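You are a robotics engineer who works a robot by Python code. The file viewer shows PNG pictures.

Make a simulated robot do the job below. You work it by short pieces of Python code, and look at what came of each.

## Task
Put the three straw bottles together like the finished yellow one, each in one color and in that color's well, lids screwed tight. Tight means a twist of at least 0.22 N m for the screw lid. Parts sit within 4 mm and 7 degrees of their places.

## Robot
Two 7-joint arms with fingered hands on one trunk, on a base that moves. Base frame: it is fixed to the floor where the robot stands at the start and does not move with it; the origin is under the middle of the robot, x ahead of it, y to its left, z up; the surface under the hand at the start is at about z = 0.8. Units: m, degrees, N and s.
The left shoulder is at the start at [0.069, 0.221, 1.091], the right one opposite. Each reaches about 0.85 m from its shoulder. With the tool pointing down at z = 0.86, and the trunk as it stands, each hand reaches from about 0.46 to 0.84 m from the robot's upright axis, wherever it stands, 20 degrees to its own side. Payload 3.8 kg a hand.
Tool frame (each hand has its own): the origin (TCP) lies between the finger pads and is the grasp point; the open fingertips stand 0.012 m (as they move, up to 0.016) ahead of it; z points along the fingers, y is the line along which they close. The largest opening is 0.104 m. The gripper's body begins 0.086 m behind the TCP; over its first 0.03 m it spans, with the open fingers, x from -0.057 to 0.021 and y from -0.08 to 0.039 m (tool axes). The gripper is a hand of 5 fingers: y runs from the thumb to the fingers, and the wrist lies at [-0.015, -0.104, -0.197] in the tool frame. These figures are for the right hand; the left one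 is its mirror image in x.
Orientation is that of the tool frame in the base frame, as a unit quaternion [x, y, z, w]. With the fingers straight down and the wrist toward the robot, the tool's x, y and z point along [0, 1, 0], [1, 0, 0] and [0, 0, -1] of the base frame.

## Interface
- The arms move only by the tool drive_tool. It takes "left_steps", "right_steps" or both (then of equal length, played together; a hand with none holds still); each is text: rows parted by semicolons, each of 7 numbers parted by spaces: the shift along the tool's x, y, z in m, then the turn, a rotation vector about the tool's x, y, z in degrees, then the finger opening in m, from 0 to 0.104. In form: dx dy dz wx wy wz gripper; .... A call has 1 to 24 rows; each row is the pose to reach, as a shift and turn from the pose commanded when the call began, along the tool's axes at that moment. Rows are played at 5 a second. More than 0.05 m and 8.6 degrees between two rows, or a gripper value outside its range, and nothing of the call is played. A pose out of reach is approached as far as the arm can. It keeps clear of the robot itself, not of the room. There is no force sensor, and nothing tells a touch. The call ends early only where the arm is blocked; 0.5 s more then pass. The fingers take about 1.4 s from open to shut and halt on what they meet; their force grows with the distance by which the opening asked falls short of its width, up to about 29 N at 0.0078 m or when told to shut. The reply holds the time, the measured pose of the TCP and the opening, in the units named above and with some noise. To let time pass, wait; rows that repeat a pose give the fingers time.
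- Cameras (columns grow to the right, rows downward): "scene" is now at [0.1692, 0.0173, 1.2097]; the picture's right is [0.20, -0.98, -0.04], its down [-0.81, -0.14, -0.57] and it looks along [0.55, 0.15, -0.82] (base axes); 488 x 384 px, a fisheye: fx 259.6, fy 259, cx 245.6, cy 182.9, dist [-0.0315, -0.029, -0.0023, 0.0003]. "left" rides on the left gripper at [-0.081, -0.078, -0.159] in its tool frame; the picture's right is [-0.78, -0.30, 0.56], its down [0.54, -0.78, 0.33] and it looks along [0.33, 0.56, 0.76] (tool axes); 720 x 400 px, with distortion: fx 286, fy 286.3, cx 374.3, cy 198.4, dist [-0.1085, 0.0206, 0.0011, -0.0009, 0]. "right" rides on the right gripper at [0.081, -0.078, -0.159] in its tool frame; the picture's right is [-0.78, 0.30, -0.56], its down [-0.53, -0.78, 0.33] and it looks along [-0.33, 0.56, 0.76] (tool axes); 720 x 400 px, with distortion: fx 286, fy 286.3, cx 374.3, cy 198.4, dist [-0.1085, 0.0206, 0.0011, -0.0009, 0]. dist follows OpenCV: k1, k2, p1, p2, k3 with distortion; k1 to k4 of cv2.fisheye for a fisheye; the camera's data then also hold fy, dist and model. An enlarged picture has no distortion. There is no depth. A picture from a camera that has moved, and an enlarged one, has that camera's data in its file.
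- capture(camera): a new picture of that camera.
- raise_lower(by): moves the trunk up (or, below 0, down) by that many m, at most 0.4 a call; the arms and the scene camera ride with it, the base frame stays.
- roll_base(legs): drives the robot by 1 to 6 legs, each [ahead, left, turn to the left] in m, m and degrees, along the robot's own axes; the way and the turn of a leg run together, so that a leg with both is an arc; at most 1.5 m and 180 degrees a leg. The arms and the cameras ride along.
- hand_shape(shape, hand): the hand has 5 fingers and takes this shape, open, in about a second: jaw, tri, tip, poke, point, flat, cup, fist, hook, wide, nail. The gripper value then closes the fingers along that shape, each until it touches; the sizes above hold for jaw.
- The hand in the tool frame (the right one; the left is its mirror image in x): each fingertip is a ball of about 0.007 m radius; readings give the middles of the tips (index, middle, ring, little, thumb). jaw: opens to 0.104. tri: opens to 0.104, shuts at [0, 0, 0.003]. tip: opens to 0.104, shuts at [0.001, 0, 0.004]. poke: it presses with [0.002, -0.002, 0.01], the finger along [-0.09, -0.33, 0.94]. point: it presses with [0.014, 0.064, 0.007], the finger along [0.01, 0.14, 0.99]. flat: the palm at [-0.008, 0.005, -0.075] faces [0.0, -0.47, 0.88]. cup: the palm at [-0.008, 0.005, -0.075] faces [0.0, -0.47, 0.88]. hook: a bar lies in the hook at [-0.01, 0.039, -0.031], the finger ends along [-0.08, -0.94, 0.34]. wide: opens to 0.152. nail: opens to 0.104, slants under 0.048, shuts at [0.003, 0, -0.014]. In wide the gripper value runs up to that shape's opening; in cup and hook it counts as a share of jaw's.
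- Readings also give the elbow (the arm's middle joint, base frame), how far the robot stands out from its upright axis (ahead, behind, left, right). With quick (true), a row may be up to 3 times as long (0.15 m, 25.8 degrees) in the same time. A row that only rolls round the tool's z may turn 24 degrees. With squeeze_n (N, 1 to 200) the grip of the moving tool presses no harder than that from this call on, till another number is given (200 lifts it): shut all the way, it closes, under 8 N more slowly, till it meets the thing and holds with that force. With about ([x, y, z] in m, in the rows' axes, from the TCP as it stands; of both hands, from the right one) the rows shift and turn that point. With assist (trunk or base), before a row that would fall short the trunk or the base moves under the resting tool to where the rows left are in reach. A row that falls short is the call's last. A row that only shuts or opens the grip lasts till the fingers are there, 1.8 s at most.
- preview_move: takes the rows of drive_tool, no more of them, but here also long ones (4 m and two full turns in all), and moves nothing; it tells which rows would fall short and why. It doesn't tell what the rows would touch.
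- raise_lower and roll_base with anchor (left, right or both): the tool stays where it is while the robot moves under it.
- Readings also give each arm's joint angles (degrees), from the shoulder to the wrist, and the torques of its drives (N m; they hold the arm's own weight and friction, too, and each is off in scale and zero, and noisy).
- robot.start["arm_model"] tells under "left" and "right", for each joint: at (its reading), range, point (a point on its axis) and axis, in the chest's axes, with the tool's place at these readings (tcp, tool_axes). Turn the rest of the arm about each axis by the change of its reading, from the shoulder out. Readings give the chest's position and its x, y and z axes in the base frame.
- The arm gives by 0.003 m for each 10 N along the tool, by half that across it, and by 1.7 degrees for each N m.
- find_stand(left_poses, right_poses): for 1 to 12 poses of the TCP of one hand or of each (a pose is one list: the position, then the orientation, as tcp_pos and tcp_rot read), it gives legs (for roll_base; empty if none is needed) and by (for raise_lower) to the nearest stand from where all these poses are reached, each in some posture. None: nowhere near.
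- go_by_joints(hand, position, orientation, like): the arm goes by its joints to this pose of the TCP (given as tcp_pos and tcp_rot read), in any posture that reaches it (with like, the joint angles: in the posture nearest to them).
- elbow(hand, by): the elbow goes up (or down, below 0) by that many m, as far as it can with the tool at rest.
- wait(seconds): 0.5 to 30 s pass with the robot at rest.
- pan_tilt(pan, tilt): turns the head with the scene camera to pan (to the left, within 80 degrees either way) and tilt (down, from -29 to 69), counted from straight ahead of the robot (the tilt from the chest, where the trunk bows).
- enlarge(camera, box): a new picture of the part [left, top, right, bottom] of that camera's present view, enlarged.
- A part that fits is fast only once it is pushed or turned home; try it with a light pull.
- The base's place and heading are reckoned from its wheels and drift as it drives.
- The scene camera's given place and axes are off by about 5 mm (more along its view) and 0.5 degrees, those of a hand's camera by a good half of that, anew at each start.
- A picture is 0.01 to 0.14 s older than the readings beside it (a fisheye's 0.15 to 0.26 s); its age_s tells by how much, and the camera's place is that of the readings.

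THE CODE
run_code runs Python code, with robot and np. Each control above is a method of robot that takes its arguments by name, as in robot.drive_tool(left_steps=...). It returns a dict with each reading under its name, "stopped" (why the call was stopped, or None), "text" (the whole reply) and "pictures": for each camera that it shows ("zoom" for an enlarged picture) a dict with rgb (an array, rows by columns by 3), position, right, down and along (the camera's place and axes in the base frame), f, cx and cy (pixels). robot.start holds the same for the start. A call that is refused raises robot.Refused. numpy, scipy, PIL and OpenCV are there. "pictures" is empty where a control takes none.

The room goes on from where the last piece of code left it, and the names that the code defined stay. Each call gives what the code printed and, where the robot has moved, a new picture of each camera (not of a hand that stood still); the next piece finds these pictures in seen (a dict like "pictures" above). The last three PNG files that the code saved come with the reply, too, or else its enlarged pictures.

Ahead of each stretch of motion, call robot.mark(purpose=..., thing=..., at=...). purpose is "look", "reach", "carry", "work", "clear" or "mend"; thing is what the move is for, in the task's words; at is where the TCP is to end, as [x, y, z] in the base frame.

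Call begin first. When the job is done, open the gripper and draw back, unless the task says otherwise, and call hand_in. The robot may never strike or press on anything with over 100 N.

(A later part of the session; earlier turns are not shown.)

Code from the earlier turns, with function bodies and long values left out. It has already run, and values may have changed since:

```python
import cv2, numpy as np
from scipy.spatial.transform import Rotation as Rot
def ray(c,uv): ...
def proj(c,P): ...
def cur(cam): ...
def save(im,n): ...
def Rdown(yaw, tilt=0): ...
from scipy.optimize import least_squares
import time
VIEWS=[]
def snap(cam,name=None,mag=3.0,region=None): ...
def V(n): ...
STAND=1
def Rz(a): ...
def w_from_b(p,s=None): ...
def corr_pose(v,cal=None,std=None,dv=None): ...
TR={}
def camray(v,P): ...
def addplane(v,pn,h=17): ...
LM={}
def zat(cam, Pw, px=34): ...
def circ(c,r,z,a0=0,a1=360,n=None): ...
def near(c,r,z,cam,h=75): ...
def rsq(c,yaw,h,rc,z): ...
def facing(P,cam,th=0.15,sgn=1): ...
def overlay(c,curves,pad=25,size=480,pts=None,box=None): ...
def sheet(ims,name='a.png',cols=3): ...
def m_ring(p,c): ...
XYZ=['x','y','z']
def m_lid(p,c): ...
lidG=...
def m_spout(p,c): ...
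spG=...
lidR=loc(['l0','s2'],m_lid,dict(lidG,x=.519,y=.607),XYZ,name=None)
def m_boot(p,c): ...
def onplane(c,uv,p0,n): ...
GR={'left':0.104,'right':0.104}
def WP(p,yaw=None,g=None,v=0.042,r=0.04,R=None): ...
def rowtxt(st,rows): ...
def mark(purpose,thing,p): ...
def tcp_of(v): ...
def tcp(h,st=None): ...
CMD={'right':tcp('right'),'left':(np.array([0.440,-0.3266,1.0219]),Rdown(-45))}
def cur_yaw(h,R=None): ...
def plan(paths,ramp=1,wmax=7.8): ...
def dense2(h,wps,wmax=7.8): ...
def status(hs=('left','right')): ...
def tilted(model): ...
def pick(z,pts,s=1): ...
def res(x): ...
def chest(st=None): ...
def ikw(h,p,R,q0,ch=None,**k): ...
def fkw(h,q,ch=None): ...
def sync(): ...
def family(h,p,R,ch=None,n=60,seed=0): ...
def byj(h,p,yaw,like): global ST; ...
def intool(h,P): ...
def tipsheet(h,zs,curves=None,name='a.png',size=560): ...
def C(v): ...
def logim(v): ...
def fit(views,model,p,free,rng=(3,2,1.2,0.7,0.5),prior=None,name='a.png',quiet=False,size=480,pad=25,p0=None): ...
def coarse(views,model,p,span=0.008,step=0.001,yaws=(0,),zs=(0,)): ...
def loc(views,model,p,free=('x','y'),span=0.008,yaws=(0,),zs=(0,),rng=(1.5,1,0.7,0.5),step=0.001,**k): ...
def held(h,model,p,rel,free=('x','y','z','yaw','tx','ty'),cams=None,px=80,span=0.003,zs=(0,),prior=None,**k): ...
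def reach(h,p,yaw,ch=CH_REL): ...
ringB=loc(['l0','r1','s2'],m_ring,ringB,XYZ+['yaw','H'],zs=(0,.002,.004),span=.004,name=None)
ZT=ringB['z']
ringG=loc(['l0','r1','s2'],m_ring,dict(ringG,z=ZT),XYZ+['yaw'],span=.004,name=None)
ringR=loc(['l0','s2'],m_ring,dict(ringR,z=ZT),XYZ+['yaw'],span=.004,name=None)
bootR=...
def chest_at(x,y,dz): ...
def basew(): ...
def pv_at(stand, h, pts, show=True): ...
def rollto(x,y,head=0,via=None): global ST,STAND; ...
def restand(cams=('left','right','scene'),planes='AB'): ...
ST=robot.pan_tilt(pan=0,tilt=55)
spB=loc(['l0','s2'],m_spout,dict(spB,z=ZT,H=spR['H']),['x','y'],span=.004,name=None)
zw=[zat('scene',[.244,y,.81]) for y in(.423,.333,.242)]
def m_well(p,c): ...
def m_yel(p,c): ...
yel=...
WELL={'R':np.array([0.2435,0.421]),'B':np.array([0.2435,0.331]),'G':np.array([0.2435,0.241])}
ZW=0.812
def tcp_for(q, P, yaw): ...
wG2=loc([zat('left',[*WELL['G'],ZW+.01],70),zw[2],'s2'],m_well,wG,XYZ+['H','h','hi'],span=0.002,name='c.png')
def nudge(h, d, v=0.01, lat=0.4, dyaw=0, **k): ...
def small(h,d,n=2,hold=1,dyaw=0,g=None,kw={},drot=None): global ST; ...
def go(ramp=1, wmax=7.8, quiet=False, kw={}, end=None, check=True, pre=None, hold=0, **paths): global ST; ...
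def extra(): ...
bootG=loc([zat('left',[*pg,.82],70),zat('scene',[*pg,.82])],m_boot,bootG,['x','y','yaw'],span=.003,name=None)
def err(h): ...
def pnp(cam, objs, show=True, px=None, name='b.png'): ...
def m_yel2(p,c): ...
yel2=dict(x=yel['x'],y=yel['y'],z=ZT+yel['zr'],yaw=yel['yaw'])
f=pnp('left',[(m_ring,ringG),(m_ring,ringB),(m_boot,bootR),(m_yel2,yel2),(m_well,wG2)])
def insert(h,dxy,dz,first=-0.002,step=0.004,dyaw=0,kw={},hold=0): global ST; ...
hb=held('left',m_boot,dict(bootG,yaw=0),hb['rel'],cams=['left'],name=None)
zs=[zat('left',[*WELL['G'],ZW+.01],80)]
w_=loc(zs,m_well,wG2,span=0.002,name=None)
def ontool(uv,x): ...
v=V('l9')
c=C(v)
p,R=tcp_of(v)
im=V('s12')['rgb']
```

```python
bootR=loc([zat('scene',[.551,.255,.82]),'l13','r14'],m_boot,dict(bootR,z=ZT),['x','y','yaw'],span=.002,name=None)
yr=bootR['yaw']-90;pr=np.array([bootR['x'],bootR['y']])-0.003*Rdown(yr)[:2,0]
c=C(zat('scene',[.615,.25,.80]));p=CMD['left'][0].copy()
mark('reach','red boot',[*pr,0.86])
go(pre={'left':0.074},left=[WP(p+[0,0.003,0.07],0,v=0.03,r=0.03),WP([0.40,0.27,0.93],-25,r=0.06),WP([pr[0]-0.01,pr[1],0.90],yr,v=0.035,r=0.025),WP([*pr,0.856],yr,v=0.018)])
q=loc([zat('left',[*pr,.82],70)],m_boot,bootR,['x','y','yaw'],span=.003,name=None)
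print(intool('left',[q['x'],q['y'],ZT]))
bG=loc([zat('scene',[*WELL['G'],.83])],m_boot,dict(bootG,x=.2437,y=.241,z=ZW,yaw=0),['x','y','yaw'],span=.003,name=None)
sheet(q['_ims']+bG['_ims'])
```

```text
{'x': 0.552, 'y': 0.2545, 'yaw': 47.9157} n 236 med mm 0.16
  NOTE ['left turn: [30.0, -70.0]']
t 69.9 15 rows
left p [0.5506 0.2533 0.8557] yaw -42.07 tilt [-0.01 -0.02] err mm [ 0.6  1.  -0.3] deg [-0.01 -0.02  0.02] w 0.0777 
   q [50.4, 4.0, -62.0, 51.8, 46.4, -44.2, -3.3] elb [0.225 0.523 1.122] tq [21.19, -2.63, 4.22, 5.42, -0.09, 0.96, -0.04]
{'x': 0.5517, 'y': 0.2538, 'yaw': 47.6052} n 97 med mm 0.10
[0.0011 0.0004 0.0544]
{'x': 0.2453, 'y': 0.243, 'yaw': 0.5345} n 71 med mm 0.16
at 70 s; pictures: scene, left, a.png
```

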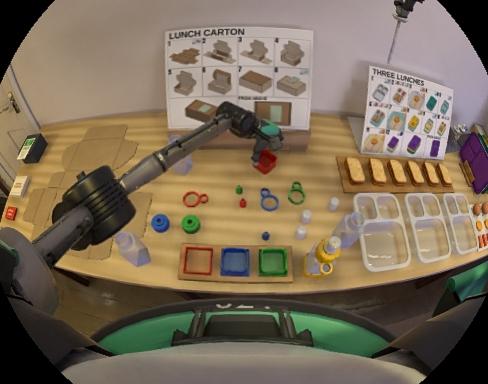

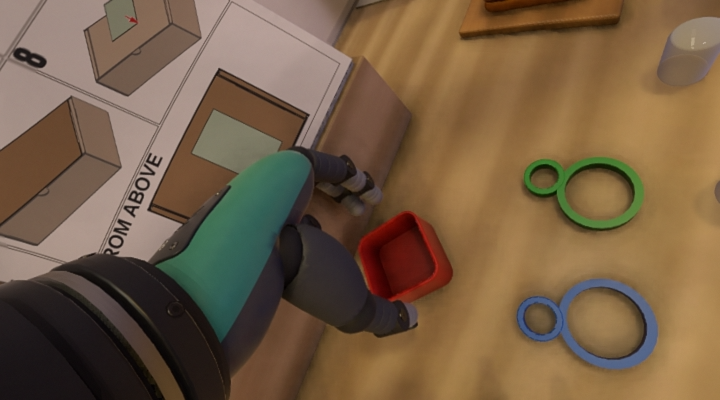

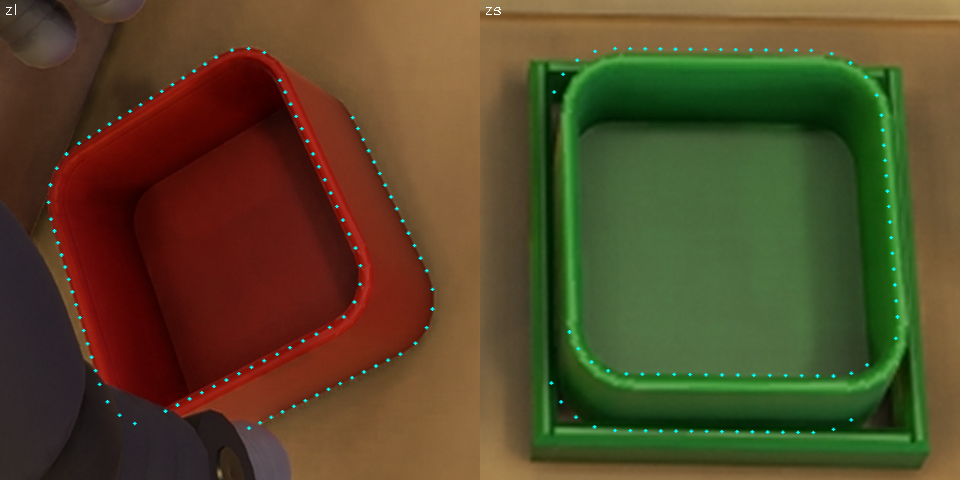

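```python
P,R=tcp('left');d=np.array([q['x'],q['y'],0.8295])-0.003*R[:,0]-P
mark('reach','red boot',P+d)
go(left=[WP(CMD['left'][0]+d*[0.8,0.8,1],yr-0.2,v=0.012)],end=0.052)
rel0=intool('left',[q['x'],q['y'],ZT]);rel0[1]=-0.0015;print(rel0,ST['left_fingertips'])
t_=tcp_for(dict(rel=rel0),[*WELL['R'],ZW],0)-[0.001,-0.0005,0]
p=CMD['left'][0].copy()
mark('carry','red boot',t_)
go(left=[WP(p+[-0.004,0,0.055],yr,v=0.025,r=0.025),WP([0.42,0.34,0.915],-18,r=0.06),WP(t_+[0.015,0,0.065],0,r=0.035),WP(t_+[0,0,0.035],0,v=0.025,r=0.01),WP(t_+[0,0,0.019],0,v=0.01)])
def boot_vs_well(h,w,rel):
    hb=held(h,m_boot,dict(bootG,yaw=0),rel,cams=[h],name=None)
    zs=[zat(h,[w['x'],w['y'],ZW+.01],80)]
    w_=loc(zs,m_well,w,span=0.003,name=None)
    sheet([overlay(C(z),m_well(w_,C(z))+tilted(m_boot)(hb,C(z)),size=700,pad=10) for z in zs]);return hb,w_
wR=dict(wG2,x=.2437,y=.421)
hb,w_=boot_vs_well('left',wR,rel0)
f=pnp('left',[(m_ring,ringG),(m_ring,ringB),(m_spout,spB),(m_ring,ringR),(m_lid,lidG)])
print(f([hb['x'],hb['y'],hb['z']]),f(tcp('left')[0]),w_from_b(ST['left_tcp_pos']),tcp('left')[0])
```

```text
NOTE ['left turn: [20.0, -70.0]']
t 72.4 5 rows
left p [0.5499 0.2508 0.8295] yaw -42.63 tilt [0.1  0.03] err mm [ 0.7 -0.1 -0.3] deg [ 0.1   0.03 -0.35] w 0.0512 
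   q [49.7, 0.9, -62.0, 45.0, 47.8, -40.2, -7.3] elb [0.221 0.507 1.124] tq [21.52, -3.77, 3.88, 5.15, -0.01, 0.91, -0.11]
[ 0.0034 -0.0015  0.0281] [[-0.0091, 0.0319, 0.0046], [0.0088, 0.0321, 0.0044], [0.0248, -0.0069, -0.0587], [0.0363, -0.0086, -0.0645], [-0.0001, -0.0352, 0.0029]]
  NOTE ['left turn: [300.0, -80.0]']
t 75.7 14 rows
left p [0.2457 0.4165 0.8601] yaw -0.21 tilt [-0.34 -0.05] err mm [ 1.7 -1.6  1. ] deg [-0.34 -0.05 -0.21] w 0.0526 
   q [5.9, 50.9, -64.3, 133.1, -11.3, -75.2, 75.5] elb [0.016 0.735 1.101] tq [5.48, 3.27, 3.01, 5.99, -0.59, 0.38, -0.07]
{'x': 0.2411, 'y': 0.4194, 'z': 0.8322, 'yaw': 0.0641, 'tx': -0.7176, 'ty': -0.0139} n 68 med mm 0.09
rel [ 0.0031 -0.0047  0.0279] axis in tool [ 0.0066  0.0006 -1.    ] dyaw 0.27
{'x': 0.2438, 'y': 0.4198} n 114 med mm 0.10
[ 1.2 -1.2] [ 1.1 -0.9] [ 0.4 -0.6] [ 0.6 -0.7] [3.8 1.4] 
cam err mm [-1.01 -0.35 -1.62] deg [-0.04  -0.153  0.226]
[0.2402 0.4192 0.8307] [0.2449 0.4163 0.8586] [0.2472 0.4172 0.8606] [0.2457 0.4165 0.8601]
at 76 s; pictures: scene, left, a.png, b.png
```

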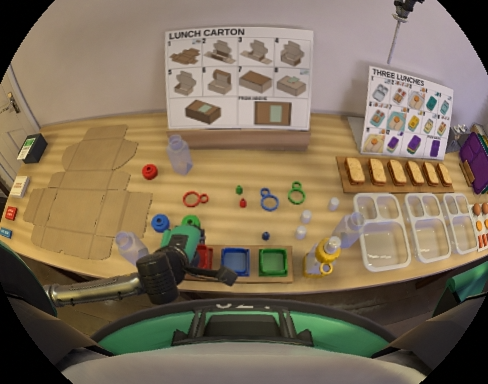

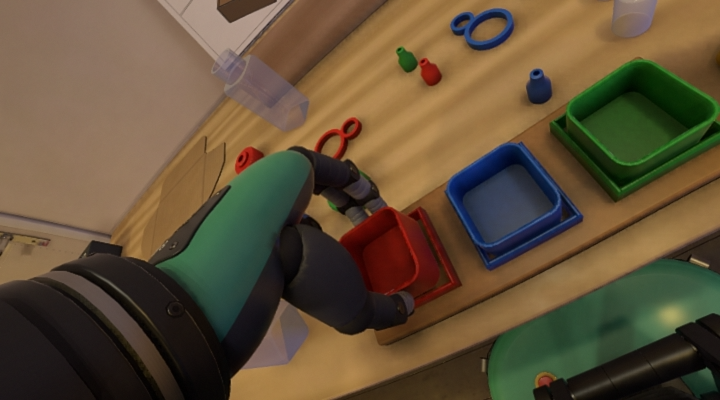

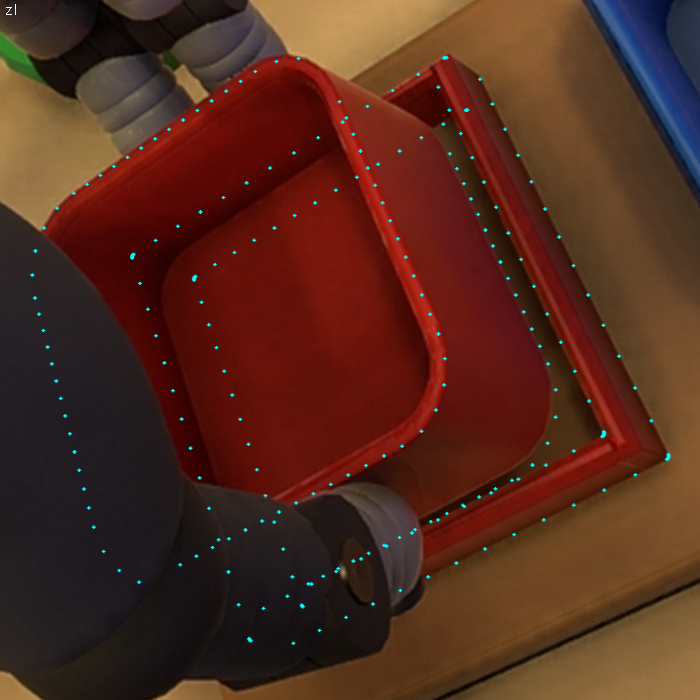

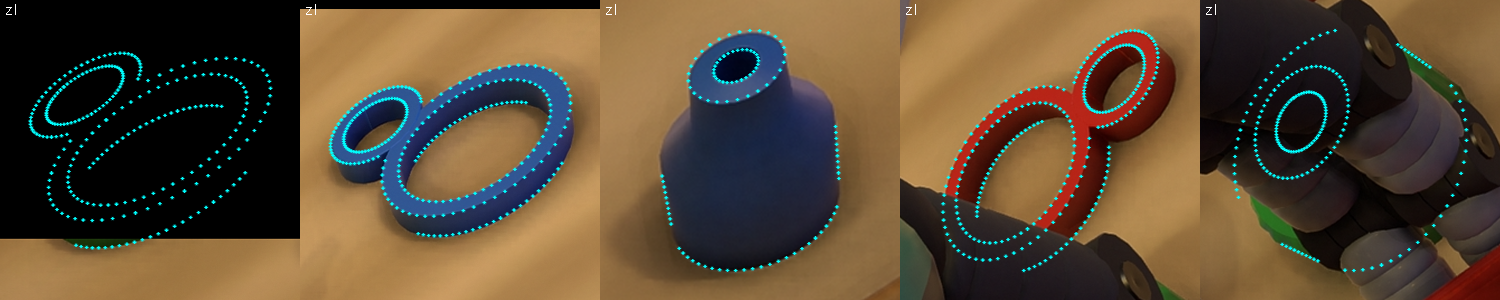

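```python
print(ST['left_fingertips'])
def m_boot2(p,c):
    xy=np.array([p['x'],p['y']]);zt=p['z']+p['H']
    o=rsq(xy,p['yaw'],p['h'],p['rc'],p['z']);d=o[:,:2]-c['position'][:2];a=np.arctan2(d[:,1],d[:,0]);a=np.angle(np.exp(1j*(a-a[0])))
    ver=[np.c_[np.full(8,o[j,0]),np.full(8,o[j,1]),np.linspace(p['z']+.004,zt-.003,8)] for j in(a.argmin(),a.argmax())]
    fl=facing(rsq(xy,p['yaw'],p['hf'],p['rc']-.003,p['z']+p['zf']),c,0.3,-1)
    return m_boot(p,c)+[fl]+ver
bG=loc([zat('left',[*WELL['G'],.83],75)],m_boot2,dict(bootG,x=.2437,y=.241,z=ZW,yaw=0,hf=.026,zf=.003),['x','y','yaw','hf','zf'],span=.003,name=None,prior=dict(zf=.001))
bB=loc([zat('left',[*WELL['B'],.83],75)],m_boot2,dict(bG,x=.2437,y=.331,z=ZW,yaw=0),['x','y','yaw'],span=.003,name=None)
hb=held('left',m_boot2,dict(bG,yaw=0),rel0,cams=['left'],name=None,prior=dict(z=.003,tx=5,ty=5),zs=(-.002,0,.002))
sheet([cv2.resize(i,(560,560)) for i in bG['_ims']+bB['_ims']+hb['_ims']])
```

```text
[[-0.0091, 0.0319, 0.0046], [0.0093, 0.0307, 0.004], [0.0254, -0.006, -0.0594], [0.0373, -0.0064, -0.0657], [-0.0003, -0.0372, 0.0035]]
{'x': 0.2447, 'y': 0.2409, 'yaw': 0.5331, 'hf': 0.0255, 'zf': 0.003} n 137 med mm 0.12
{'x': 0.2449, 'y': 0.33, 'yaw': -0.5579} n 117 med mm 0.13
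{'x': 0.2421, 'y': 0.4194, 'z': 0.8317, 'yaw': 0.8645, 'tx': -1.0463, 'ty': -0.0879} n 119 med mm 0.08
rel [ 0.0031 -0.0036  0.0284] axis in tool [ 0.0123 -0.0007 -0.9999] dyaw 1.07
at 76 s; pictures: a.png
```

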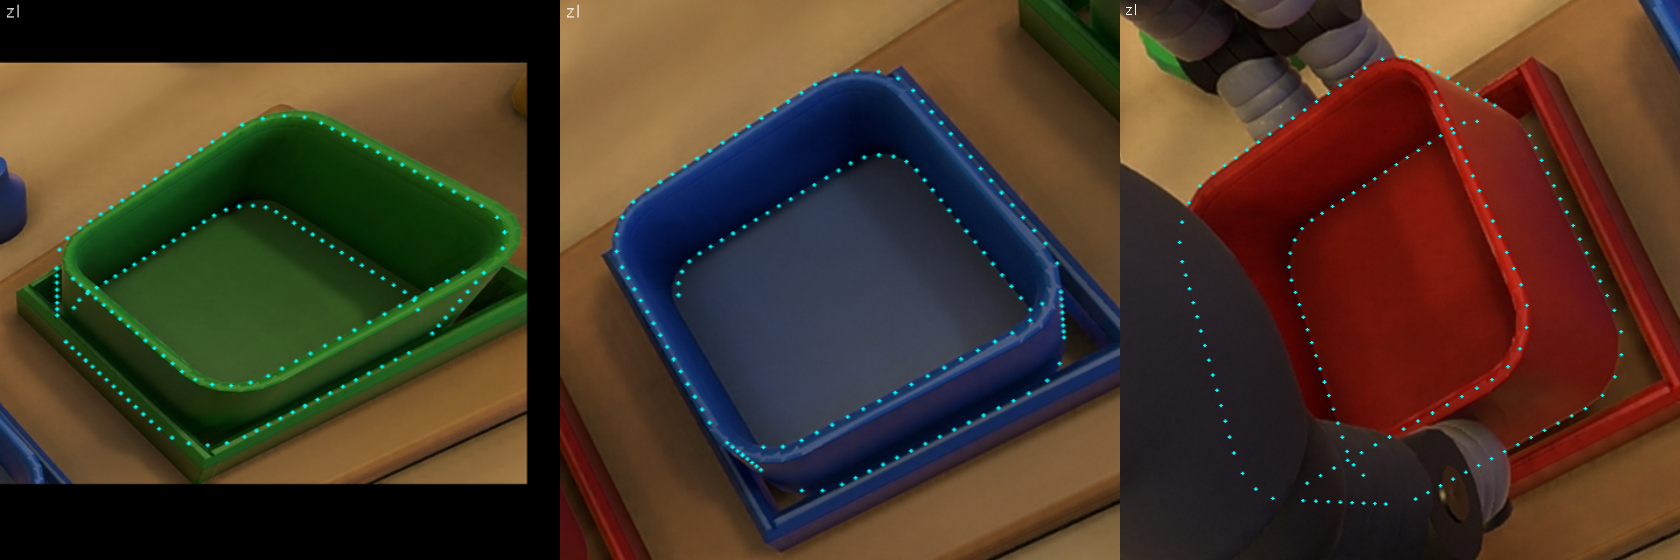

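```python
insert('left',[0.0016,0.0005],-0.0178,first=-0.002,dyaw=-0.3)
hb=held('left',m_boot2,dict(bG,yaw=0),hb['rel'],cams=['left'])
```

```text
NOTE ['left turn: [290.0, -80.0]']
t 76.9 read [0.2478 0.4162 0.8413]
left p [0.2474 0.4166 0.8441] yaw -0.29 tilt [-0.25 -0.05] err mm [ 1.8 -2.   2.8] deg [-0.25 -0.05  0.01] w 0.0525 
   q [5.3, 50.1, -64.6, 130.0, -12.5, -72.7, 76.2] elb [0.017 0.729 1.097] tq [4.08, 5.61, 3.48, 4.22, -0.54, -0.37, -0.16]
{'x': 0.2438, 'y': 0.4173, 'z': 0.8158, 'yaw': 0.6037, 'tx': 1.6765, 'ty': -0.159} n 106 med mm 0.11
rel [ 0.0009 -0.0036  0.0283] axis in tool [-0.0337 -0.0017 -0.9994] dyaw 0.89
at 77 s; pictures: scene, left, a.png
```

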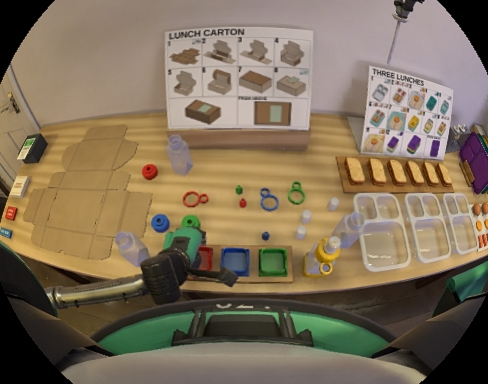

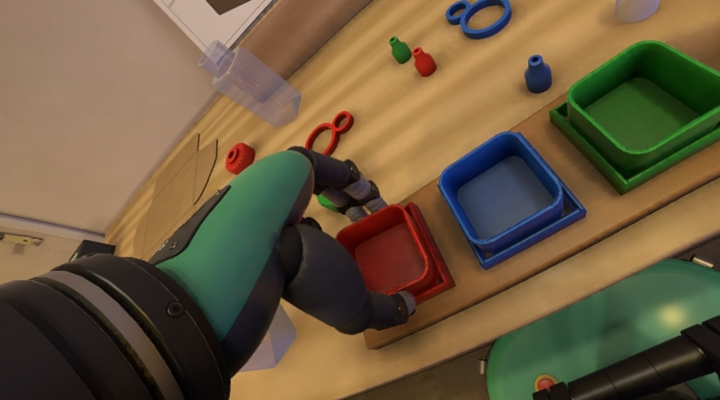

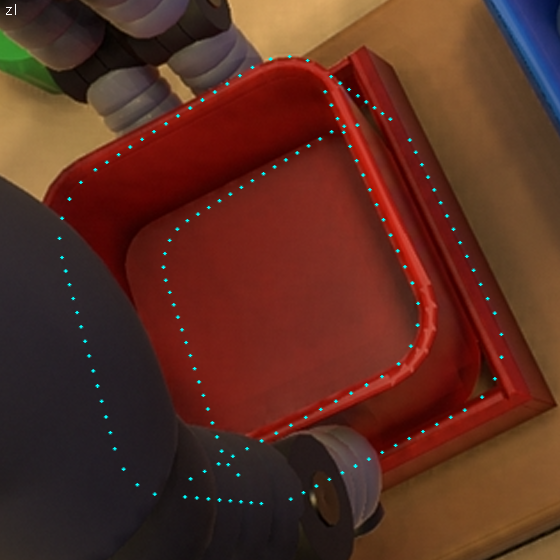

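```python
zl=zat('left',[.244,.421,.83],85);zs_=zat('scene',[.244,.421,.83])
best=[]
for tx in(6,10,14,18):
    q0=dict(bG,x=.2438,y=.4205+0.028*np.sin(np.radians(tx)),z=.8155+0.001,yaw=0.5,tx=tx,ty=0)
    q=loc([zl],tilted(m_boot2),q0,['x','y','z','yaw','tx','ty'],span=0.004,name=None,prior=dict(z=.002),size=500);best+=q['_ims']
sheet(best,cols=2);save(cv2.resize(zs_['rgb'],None,fx=1.5,fy=1.5),'b.png');print(ST['left_fingertips'])
```

```text
{'x': 0.2453, 'y': 0.4212, 'z': 0.8159, 'yaw': 0.6816, 'tx': 7.3375, 'ty': -1.974} n 112 med mm 0.12
{'x': 0.2453, 'y': 0.422, 'z': 0.8167, 'yaw': 0.3579, 'tx': 11.0776, 'ty': -0.7277} n 96 med mm 0.09
{'x': 0.2452, 'y': 0.4224, 'z': 0.8171, 'yaw': 0.7006, 'tx': 12.4292, 'ty': -0.7415} n 99 med mm 0.08
{'x': 0.2446, 'y': 0.4242, 'z': 0.8167, 'yaw': -0.0238, 'tx': 17.2136, 'ty': 0.1399} n 86 med mm 0.13
[[-0.0091, 0.0319, 0.0046], [0.0075, 0.0322, 0.0039], [0.0254, -0.006, -0.0594], [0.0373, -0.0064, -0.0657], [-0.0004, -0.038, 0.0032]]
at 77 s; pictures: a.png, b.png
```

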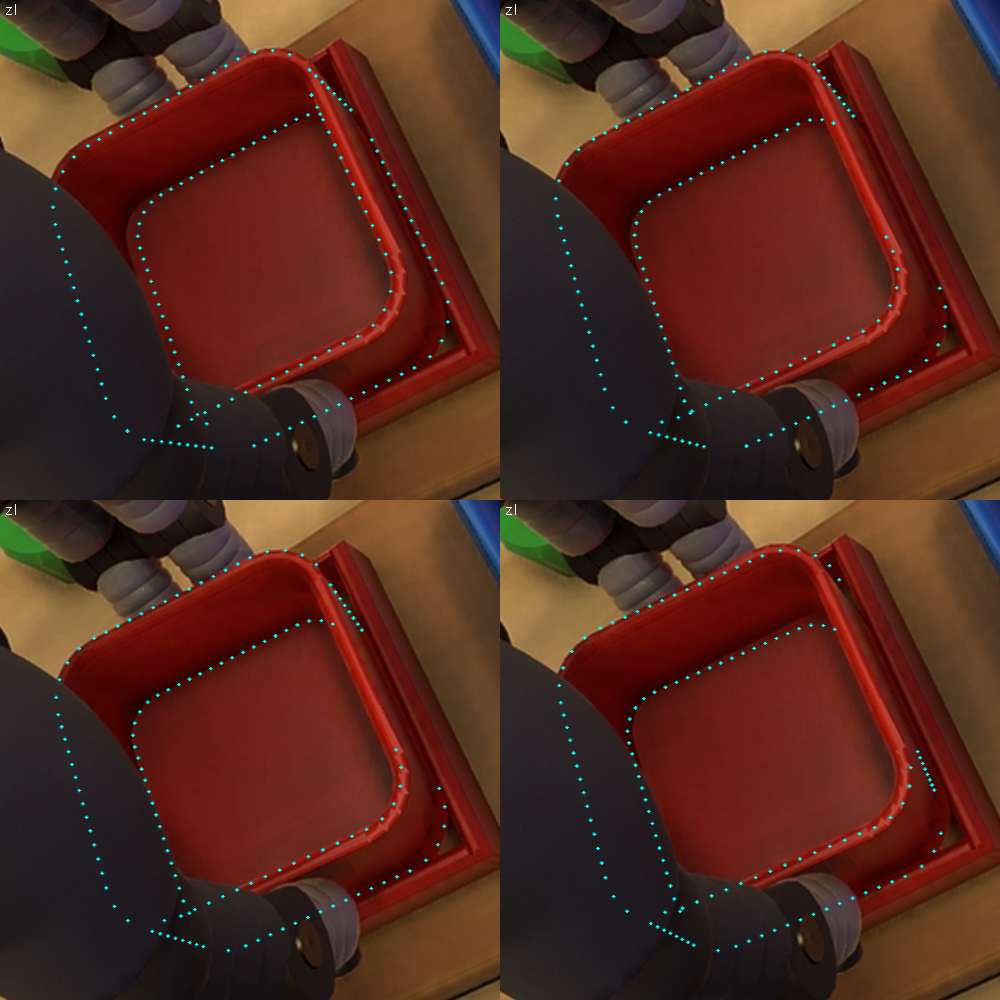

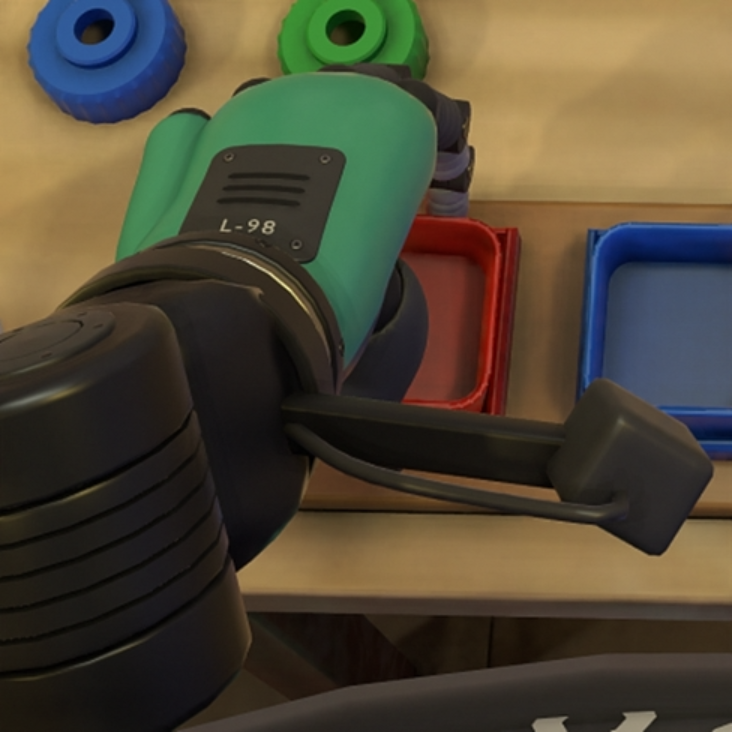

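```python
def Rx(a): return Rot.from_euler('x',a,degrees=True).as_matrix()
def rows_go(h,rows,kw={},check=True):
    global ST
    if check:
        t=robot.preview_move(**{h+'_steps':rowtxt(CMD[h],rows)})['text']
        if 'fall short' in t: raise RuntimeError('not moved: '+t)
    ST=robot.drive_tool(**{h+'_steps':rowtxt(CMD[h],rows)},**kw);CMD[h]=rows[-1][:2];GR[h]=rows[-1][2];extra()
    if ST['stopped']:print('STOPPED',ST['stopped'])
    print('t',ST['clock'],'read',w_from_b(ST[h+'_tcp_pos']));status([h])
P,R=tcp('left');b0=np.array([0.245,0.4225,0.817]);e=np.array([0.0018,-0.0016,0.0005])
rows=[]
for y,z,t in((0.4222,0.8195,12.5),(0.4212,0.8205,10),(0.4203,0.8205,6.5),(0.4197,0.819,3),(0.4195,0.816,1),(0.4195,0.8135,0)):
    Q=Rx(t-13);rows.append((np.array([0.244,y,z])+Q@(P-b0)-e,Q@CMD['left'][1],GR['left']))
mark('mend','red boot',rows[-1][0])
rows_go('left',rows)
zl=zat('left',[.244,.421,.83],85)
q=loc([zl],tilted(m_boot2),dict(bG,x=.244,y=.42,z=.8135,yaw=.5,tx=0,ty=0),['x','y','z','yaw','tx','ty'],span=0.004,prior=dict(z=.002),size=700)
```

```text
NOTE ['left turn: [60.0, -90.0]']
t 78.6 read [0.2462 0.4204 0.8412]
left p [0.2459 0.4199 0.8422] yaw -0.34 tilt [-13.24  -0.3 ] err mm [ 1.4 -1.5  1.4] deg [-0.24 -0.3  -0.01] w 0.0525 
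   q [3.1, 59.3, -62.5, 130.5, -10.3, -54.5, 86.9] elb [0.009 0.763 1.134] tq [3.2, 8.08, 2.86, 3.44, -0.38, -0.5, -0.24]
{'x': 0.244, 'y': 0.4191, 'z': 0.8138, 'yaw': -0.2072, 'tx': 1.8698, 'ty': -0.6844} n 80 med mm 0.13
at 79 s; pictures: scene, left, a.png
```

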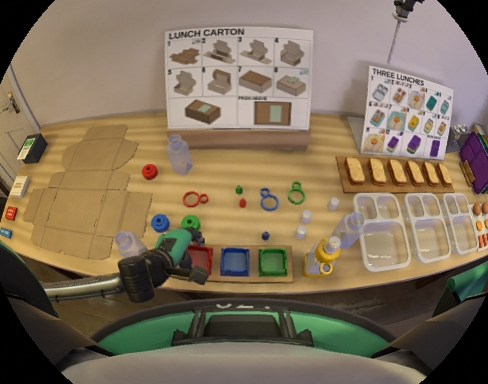

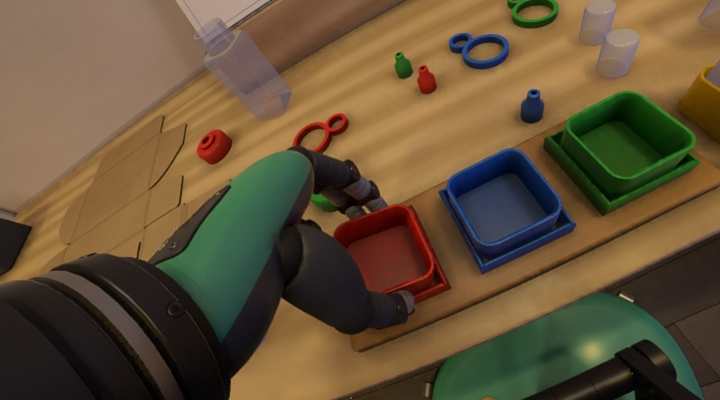

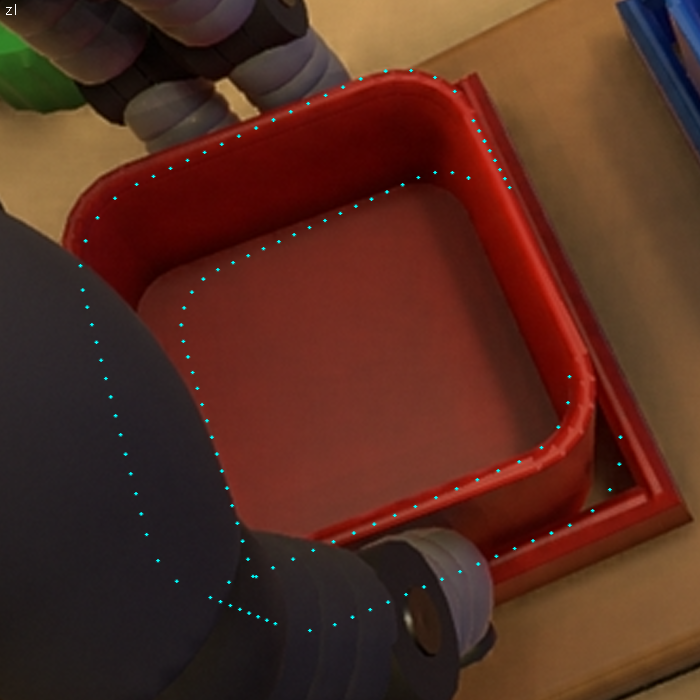

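```python
zs_=zat('scene',[.244,.421,.83]);ims=[]
for tx in(9,13):
    q0=dict(bG,x=.2445,y=.4225,z=.817,yaw=0.3,tx=tx,ty=0)
    q=loc([zl],tilted(m_boot2),q0,['x','y','z','yaw','tx','ty'],span=0.004,name=None,prior=dict(z=.002),size=500)
w_=loc([zl],m_well,wR,span=0.003,name=None)
sheet([overlay(C(z),m_well(w_,C(z))+tilted(m_boot2)(q,C(z)),size=760,pad=10) for z in (zl,zs_)]);print(ST['left_fingertips'])
f=pnp('left',[(m_ring,ringG),(m_ring,ringB),(m_spout,spB),(m_ring,ringR),(m_lid,lidR),(m_spout,spG)])
print(f([q['x'],q['y'],q['z']]))
```

```text
{'x': 0.2438, 'y': 0.4199, 'z': 0.817, 'yaw': -0.9651, 'tx': 10.3852, 'ty': -0.0307} n 92 med mm 0.11
{'x': 0.2441, 'y': 0.4229, 'z': 0.8171, 'yaw': 0.2851, 'tx': 13.2476, 'ty': -0.0845} n 107 med mm 0.07
{'x': 0.2431, 'y': 0.4166} n 66 med mm 0.09
[[-0.0091, 0.0319, 0.0046], [0.0089, 0.0321, 0.0048], [0.0244, -0.0055, -0.0623], [0.0357, -0.0075, -0.068], [-0.0008, -0.0377, 0.0026]]
[-0.1  0.4] [-0.2  0.4] [-0.4  0.7] [-0.3  0.3] [-0.   0.2] [-0.6  0.5] 
cam err mm [ 0.15 -0.56  0.37] deg [0.008 0.04  0.033]
[0.244  0.4224 0.8175]
at 79 s; pictures: a.png, b.png
```

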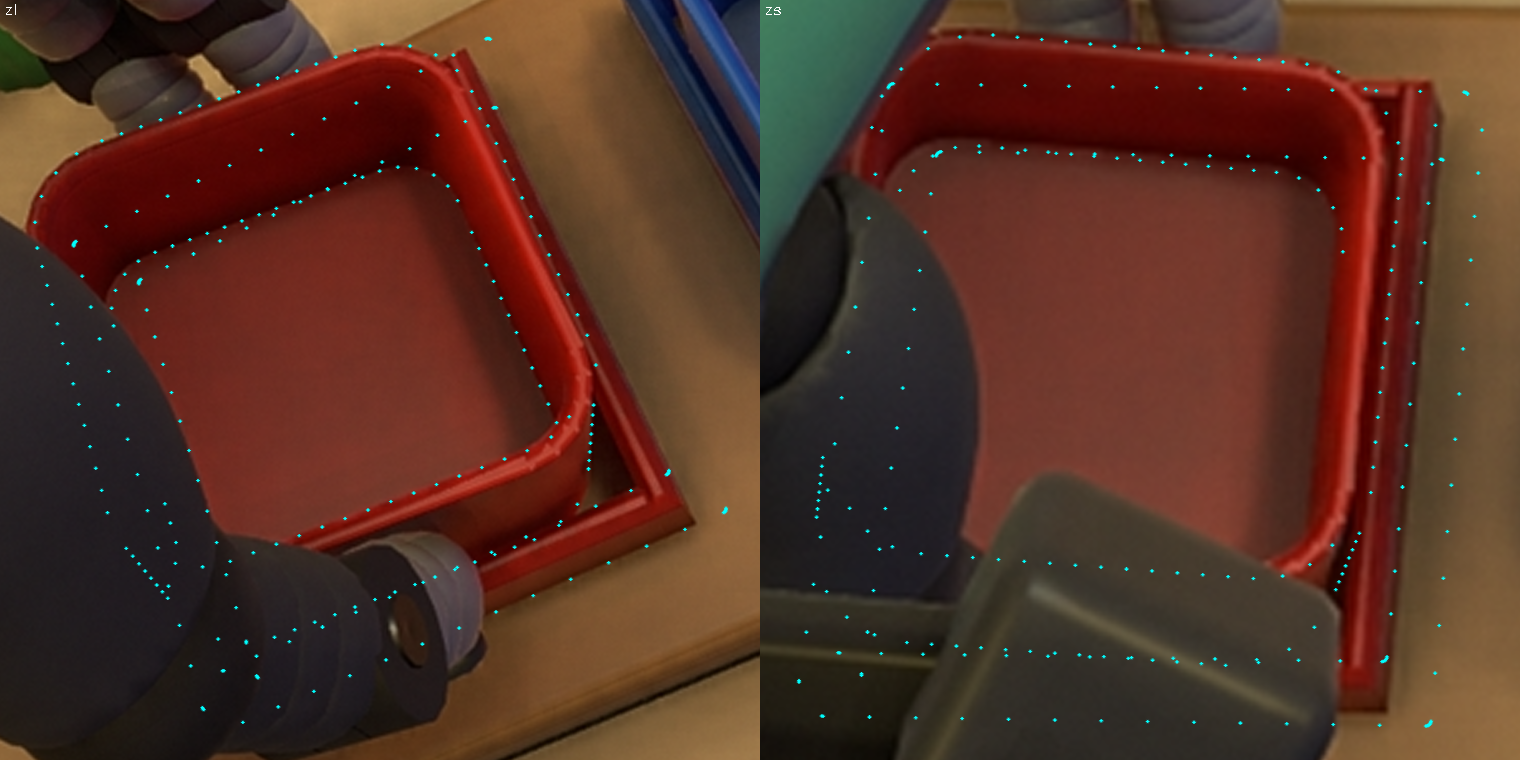

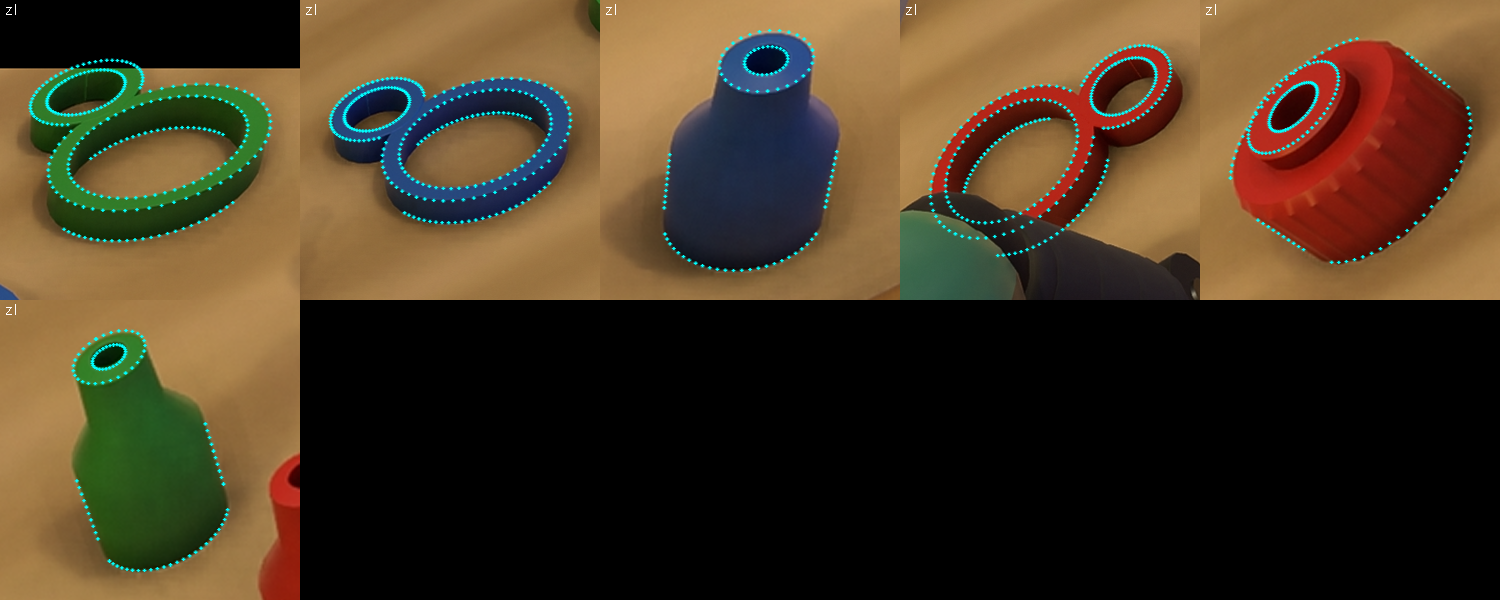

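```python
P,R=tcp('left');b0=np.array([q['x'],q['y'],q['z']]);e=np.array([0.0014,-0.0015,0.0]);R0=CMD['left'][1]
rows=[]
for y,z,t in((0.4229,0.823,13),(0.4225,0.830,12),(0.422,0.832,6),(0.4213,0.8305,1.5),(0.4212,0.829,0)):
    Q=Rx(t-13);rows.append((np.array([0.2438,y,z])+Q@(P-b0)-e,Q@R0,GR['left']))
mark('mend','red boot',rows[-1][0])
rows_go('left',rows)
zl=zat('left',[.244,.421,.84],85);zs_=zat('scene',[.244,.421,.84])
q=loc([zl,zs_],tilted(m_boot2),dict(bG,x=.2438,y=.4212,z=.829,yaw=.3,tx=0,ty=0),['x','y','z','yaw','tx','ty'],span=0.003,name=None,rng=(2.5,1.5,1,.7,.5))
sheet([overlay(C(z),m_well(wR,C(z))+tilted(m_boot2)(q,C(z)),size=760,pad=10) for z in (zl,zs_)]);print(ST['left_fingertips'])
```

```text
NOTE ['left turn: [310.0, -120.0]']
t 80.1 read [0.2468 0.425  0.8531]
left p [0.2452 0.4247 0.8529] yaw -0.35 tilt [-25.92  -0.02] err mm [ 0.9 -0.7 -1.1] deg [ 0.08 -0.04 -0.04] w 0.0525 
   q [-1.3, 67.0, -57.8, 129.9, -10.9, -36.6, 98.2] elb [-0.001  0.784  1.164] tq [4.29, 5.86, 3.57, 5.39, -0.43, 0.38, -0.09]
{'x': 0.2411, 'y': 0.4234, 'z': 0.8306, 'yaw': -0.4994, 'tx': -0.9796, 'ty': -0.3336} n 207 med mm 0.13
[[-0.0091, 0.0319, 0.0046], [0.0089, 0.0321, 0.0048], [0.0252, -0.006, -0.0608], [0.0358, -0.007, -0.0647], [-0.0004, -0.038, 0.003]]
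at 80 s; pictures: scene, left, a.png
```

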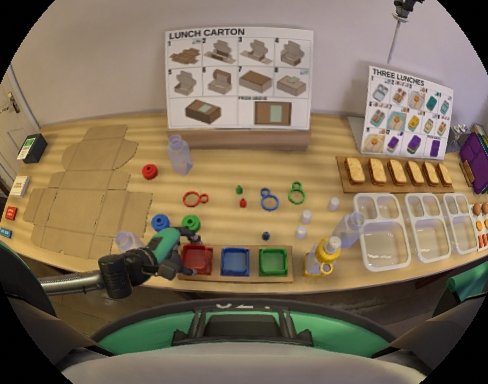

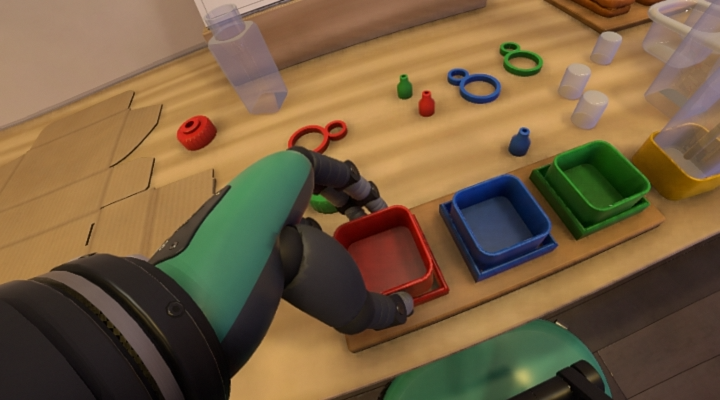

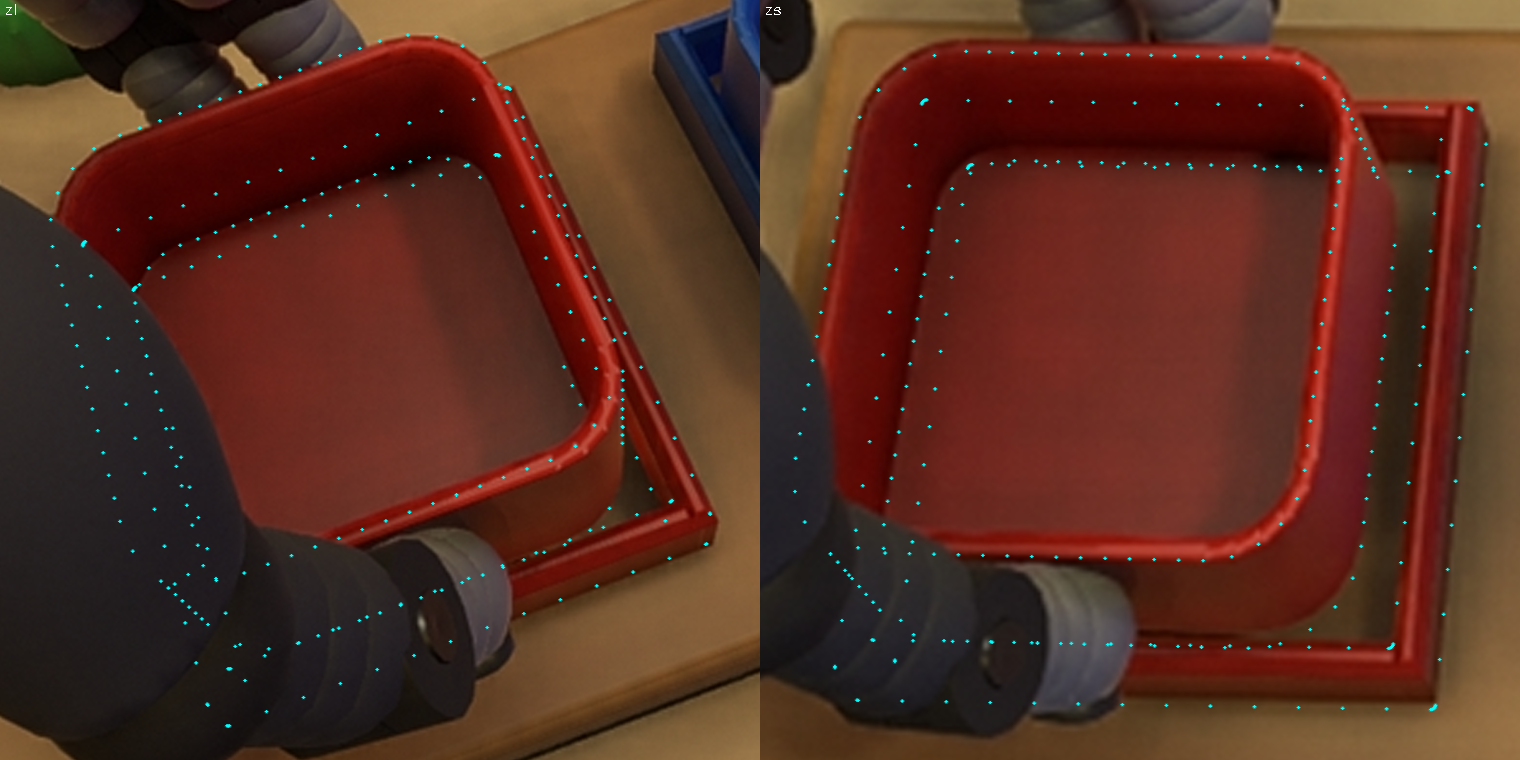

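```python
q=loc([zl,zs_],tilted(m_boot2),dict(q,x=.2428,z=.828),['x','y','z','yaw','tx','ty'],span=0.002,step=0.0005,zs=(-.002,-.001,0,.001,.002),name=None,rng=(1,.7,.5))
w_=loc([zl,zs_],m_well,wR,span=0.001,name=None,rng=(.7,.5))
sheet([overlay(C(z),m_well(w_,C(z))+tilted(m_boot2)(q,C(z)),size=760,pad=10) for z in (zl,zs_)])
```

```text
{'x': 0.241, 'y': 0.4234, 'z': 0.8306, 'yaw': -0.5637, 'tx': -0.9685, 'ty': -0.3102} n 206 med mm 0.13
{'x': 0.2444, 'y': 0.4207} n 181 med mm 0.15
at 80 s; pictures: a.png
```

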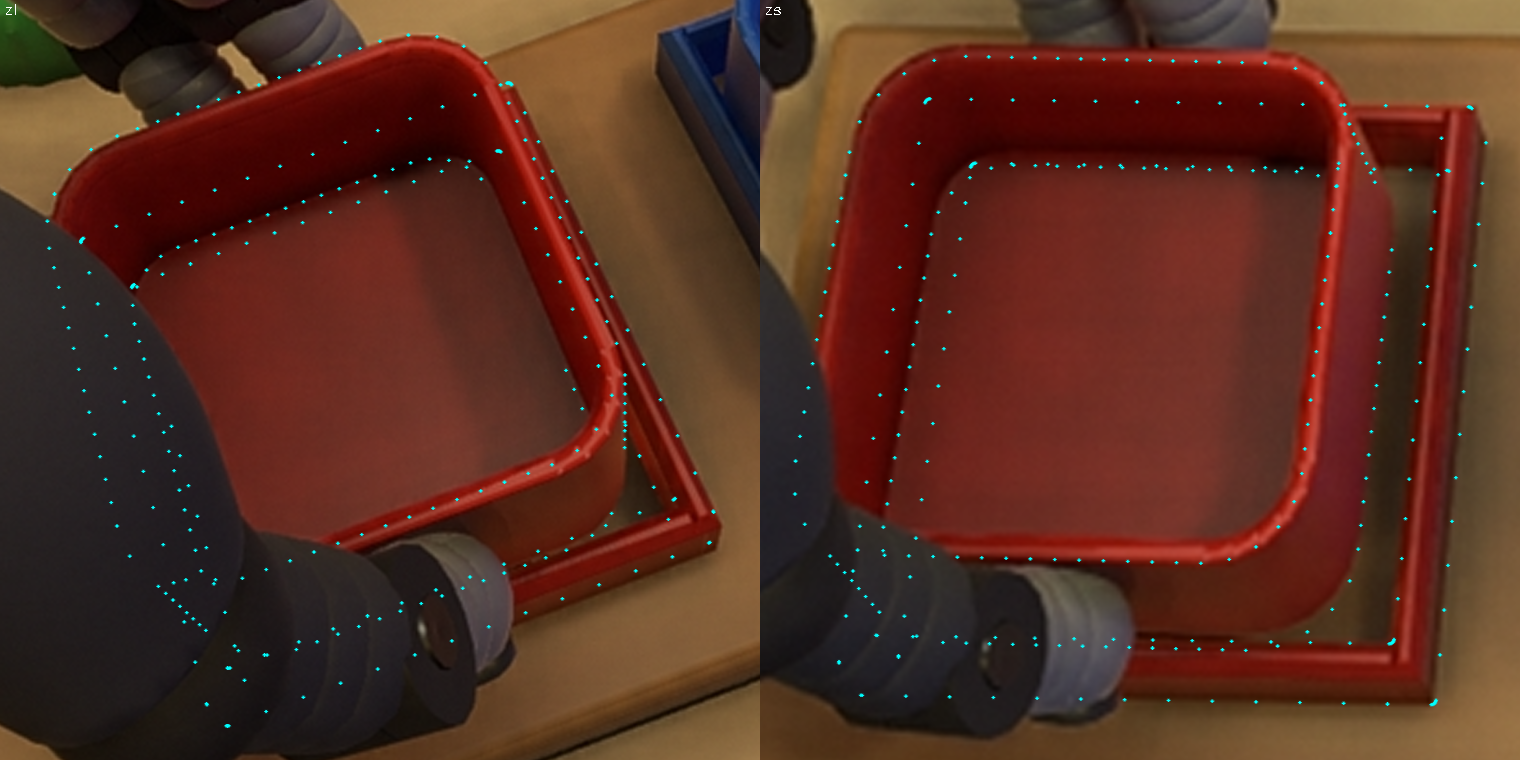

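```python
DV={}
STATIC=dict(ringB=m_ring,ringG=m_ring,ringR=m_ring,spG=m_spout,spR=m_spout,spB=m_spout,lidG=m_lid,lidB=m_lid,lidR=m_lid,yel2=m_yel2)
for k in list(STATIC):
    if ('obj',k) in LM:
        p=globals()[k];p['x'],p['y']=LM[('obj',k)][:2];p['z']=LM[('obj',k)][2]-p['H']
print({k:round(globals()[k]['z'],4) for k in STATIC})
def align(cam,verbose=True,keep=False):
    DV.pop(cam,None)
    v=snap(cam,name=cam[0]+'999',mag=3.0 if cam!='scene' else 4.0,region=None if cam!='scene' else (110,40,400,310));VIEWS.pop()
    addplane(v,'A');obs=[]
    for k,t in TR.items():
        if v['name'] in t:
            d=t.pop(v['name'])
            if k in LM and len(t)>=3:obs.append((LM[k],d,0.3,'A'))
    c=C(v)
    for k,model in STATIC.items():
        p=globals()[k];P=np.array([p['x'],p['y'],p['z']+p.get('H',0)])
        if (P-c['position'])@c['along']<0.05:continue
        u=proj(c,P).astype(int)
        if not(20<u[0]<v['mask'].shape[1]-20 and 20<u[1]<v['mask'].shape[0]-20 and v['mask'][u[1],u[0]]):continue
        g=cv2.cvtColor(v['rgb'][u[1]-20:u[1]+20,u[0]-20:u[0]+20],cv2.COLOR_RGB2HSV)
        if np.median(g[...,1])<70 and k[:3] not in('cap',):continue
        q=loc([v],model,p,span=0.004,name=None,quiet=True,size=60)
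        obs.append((P,camray(v,[q['x'],q['y'],P[2]])[0],1.0,k))
    def res(x,full=False):
        p,R=corr_pose(v,dv=x*1e-3);r=[]
        for P,d,w,k in obs:
            e=(P-p)@R;r.append((e-d*(e@d))*1e3)
        r=np.array(r)
        if full:return np.linalg.norm(r,axis=1)
        n=np.linalg.norm(r,axis=1)+1e-9;W=np.array([o[2] for o in obs])*sc*np.sqrt(np.log1p((n/sc)**2))/n/0.25
        return np.r_[(r*W[:,None]).ravel(),x[:3]/1.2,x[3:]/2]
    x=np.zeros(6)
    for sc in(1.5,0.4):x=least_squares(res,x).x
    e=res(x,True)
    if verbose:print('align',cam,'mm',np.round(x[:3],2),'deg',np.round(np.degrees(x[3:]*1e-3),3),'nA',sum(o[3]=='A' for o in obs),{o[3]:round(float(a),1) for o,a in zip(obs,e) if o[3]!='A'})
    DV[cam]=(v['position'],x*1e-3);v['dv']=x*1e-3
    return v
def _dv(cam,pos):
    if cam in DV and np.linalg.norm(DV[cam][0]-pos)<0.00025:return DV[cam][1]
    return np.zeros(6)
def zat(cam,Pw,px=34):
    c=cur(cam);c=dict(c,cam=cam,stand=STAND);c['dv']=_dv(cam,c['position']);cc=C(c)
    u,v=proj(cc,Pw);H,W=c['rgb'].shape[:2]
    ax=px*1.8 if cam!='scene' else px*1.2;ay=px if cam!='scene' else ax
    u=np.clip(u,ax,W-ax);v=np.clip(v,ay,H-ay)
    z=robot.enlarge(camera=cam,box=[int(round(b)) for b in (u-ax,v-ay,u+ax,v+ay)])['pictures']['zoom']
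    z=dict(z,cam=cam,stand=STAND,name='z'+cam[0],dv=c['dv']);z['position']=(z['position']+c['position'])/2
    return z
def tcpa(h):
    # tool pose with the camera's own error taken out
    c=dict(cur(h),cam=h,stand=STAND);p,R=tcp_of(c);p0,R0=corr_pose(c,dv=np.zeros(6));p1,R1=corr_pose(c,dv=_dv(h,c['position']));Q=R1@R0.T
    return p1+Q@(p-p0),Q@R
t=time.time();align('left');align('scene');print(time.time()-t)
zl=zat('left',[.244,.421,.84],85);zs_=zat('scene',[.244,.421,.84])
q=loc([zl,zs_],tilted(m_boot2),dict(q,x=.242,z=.829),['x','y','z','yaw','tx','ty'],span=0.002,step=0.0005,zs=(-.002,-.001,0,.001,.002),name=None,rng=(1,.7,.5))
w_=loc([zl,zs_,zw[0],'l0','s2'],m_well,wR,XYZ+['H','h','hi'],span=0.001,name=None,rng=(1,.7,.5))
sheet([overlay(C(z),m_well(w_,C(z))+tilted(m_boot2)(q,C(z)),size=760,pad=10) for z in (zl,zs_)]);print(tcpa('left')[0],tcp('left')[0])
```

```text
{'ringB': np.float64(0.802), 'ringG': np.float64(0.8013), 'ringR': np.float64(0.8014), 'spG': np.float64(0.8016), 'spR': np.float64(0.8014), 'spB': np.float64(0.8014), 'lidG': np.float64(0.8018), 'lidB': np.float64(0.8018), 'lidR': np.float64(0.8021), 'yel2': 0.9173}
align left mm [ 0.47  0.   -0.35] deg [ 0.041 -0.025 -0.063] nA 0 {'ringB': 0.4, 'ringG': 0.1, 'ringR': 0.3, 'spG': 0.1, 'spR': 0.1, 'spB': 0.1, 'lidG': 3.4, 'lidB': 2.8, 'lidR': 0.2}
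align scene mm [0.25 0.97 0.21] deg [ 0.    -0.009 -0.029] nA 84 {'ringB': 0.2, 'ringG': 0.2, 'ringR': 0.1, 'spG': 0.0, 'spR': 0.1, 'spB': 0.2, 'lidG': 0.1, 'lidB': 0.1, 'lidR': 0.2, 'yel2': 0.1}
17.70461392402649
{'x': 0.2414, 'y': 0.424, 'z': 0.8266, 'yaw': -0.228, 'tx': -0.9012, 'ty': -0.8577} n 210 med mm 0.12
{'x': 0.2435, 'y': 0.4211, 'z': 0.8125, 'H': 0.0139, 'h': 0.0337, 'hi': 0.0298} n 460 med mm 0.15
[0.245  0.4243 0.8532] [0.2452 0.4247 0.8529]
at 80 s; pictures: a.png
```

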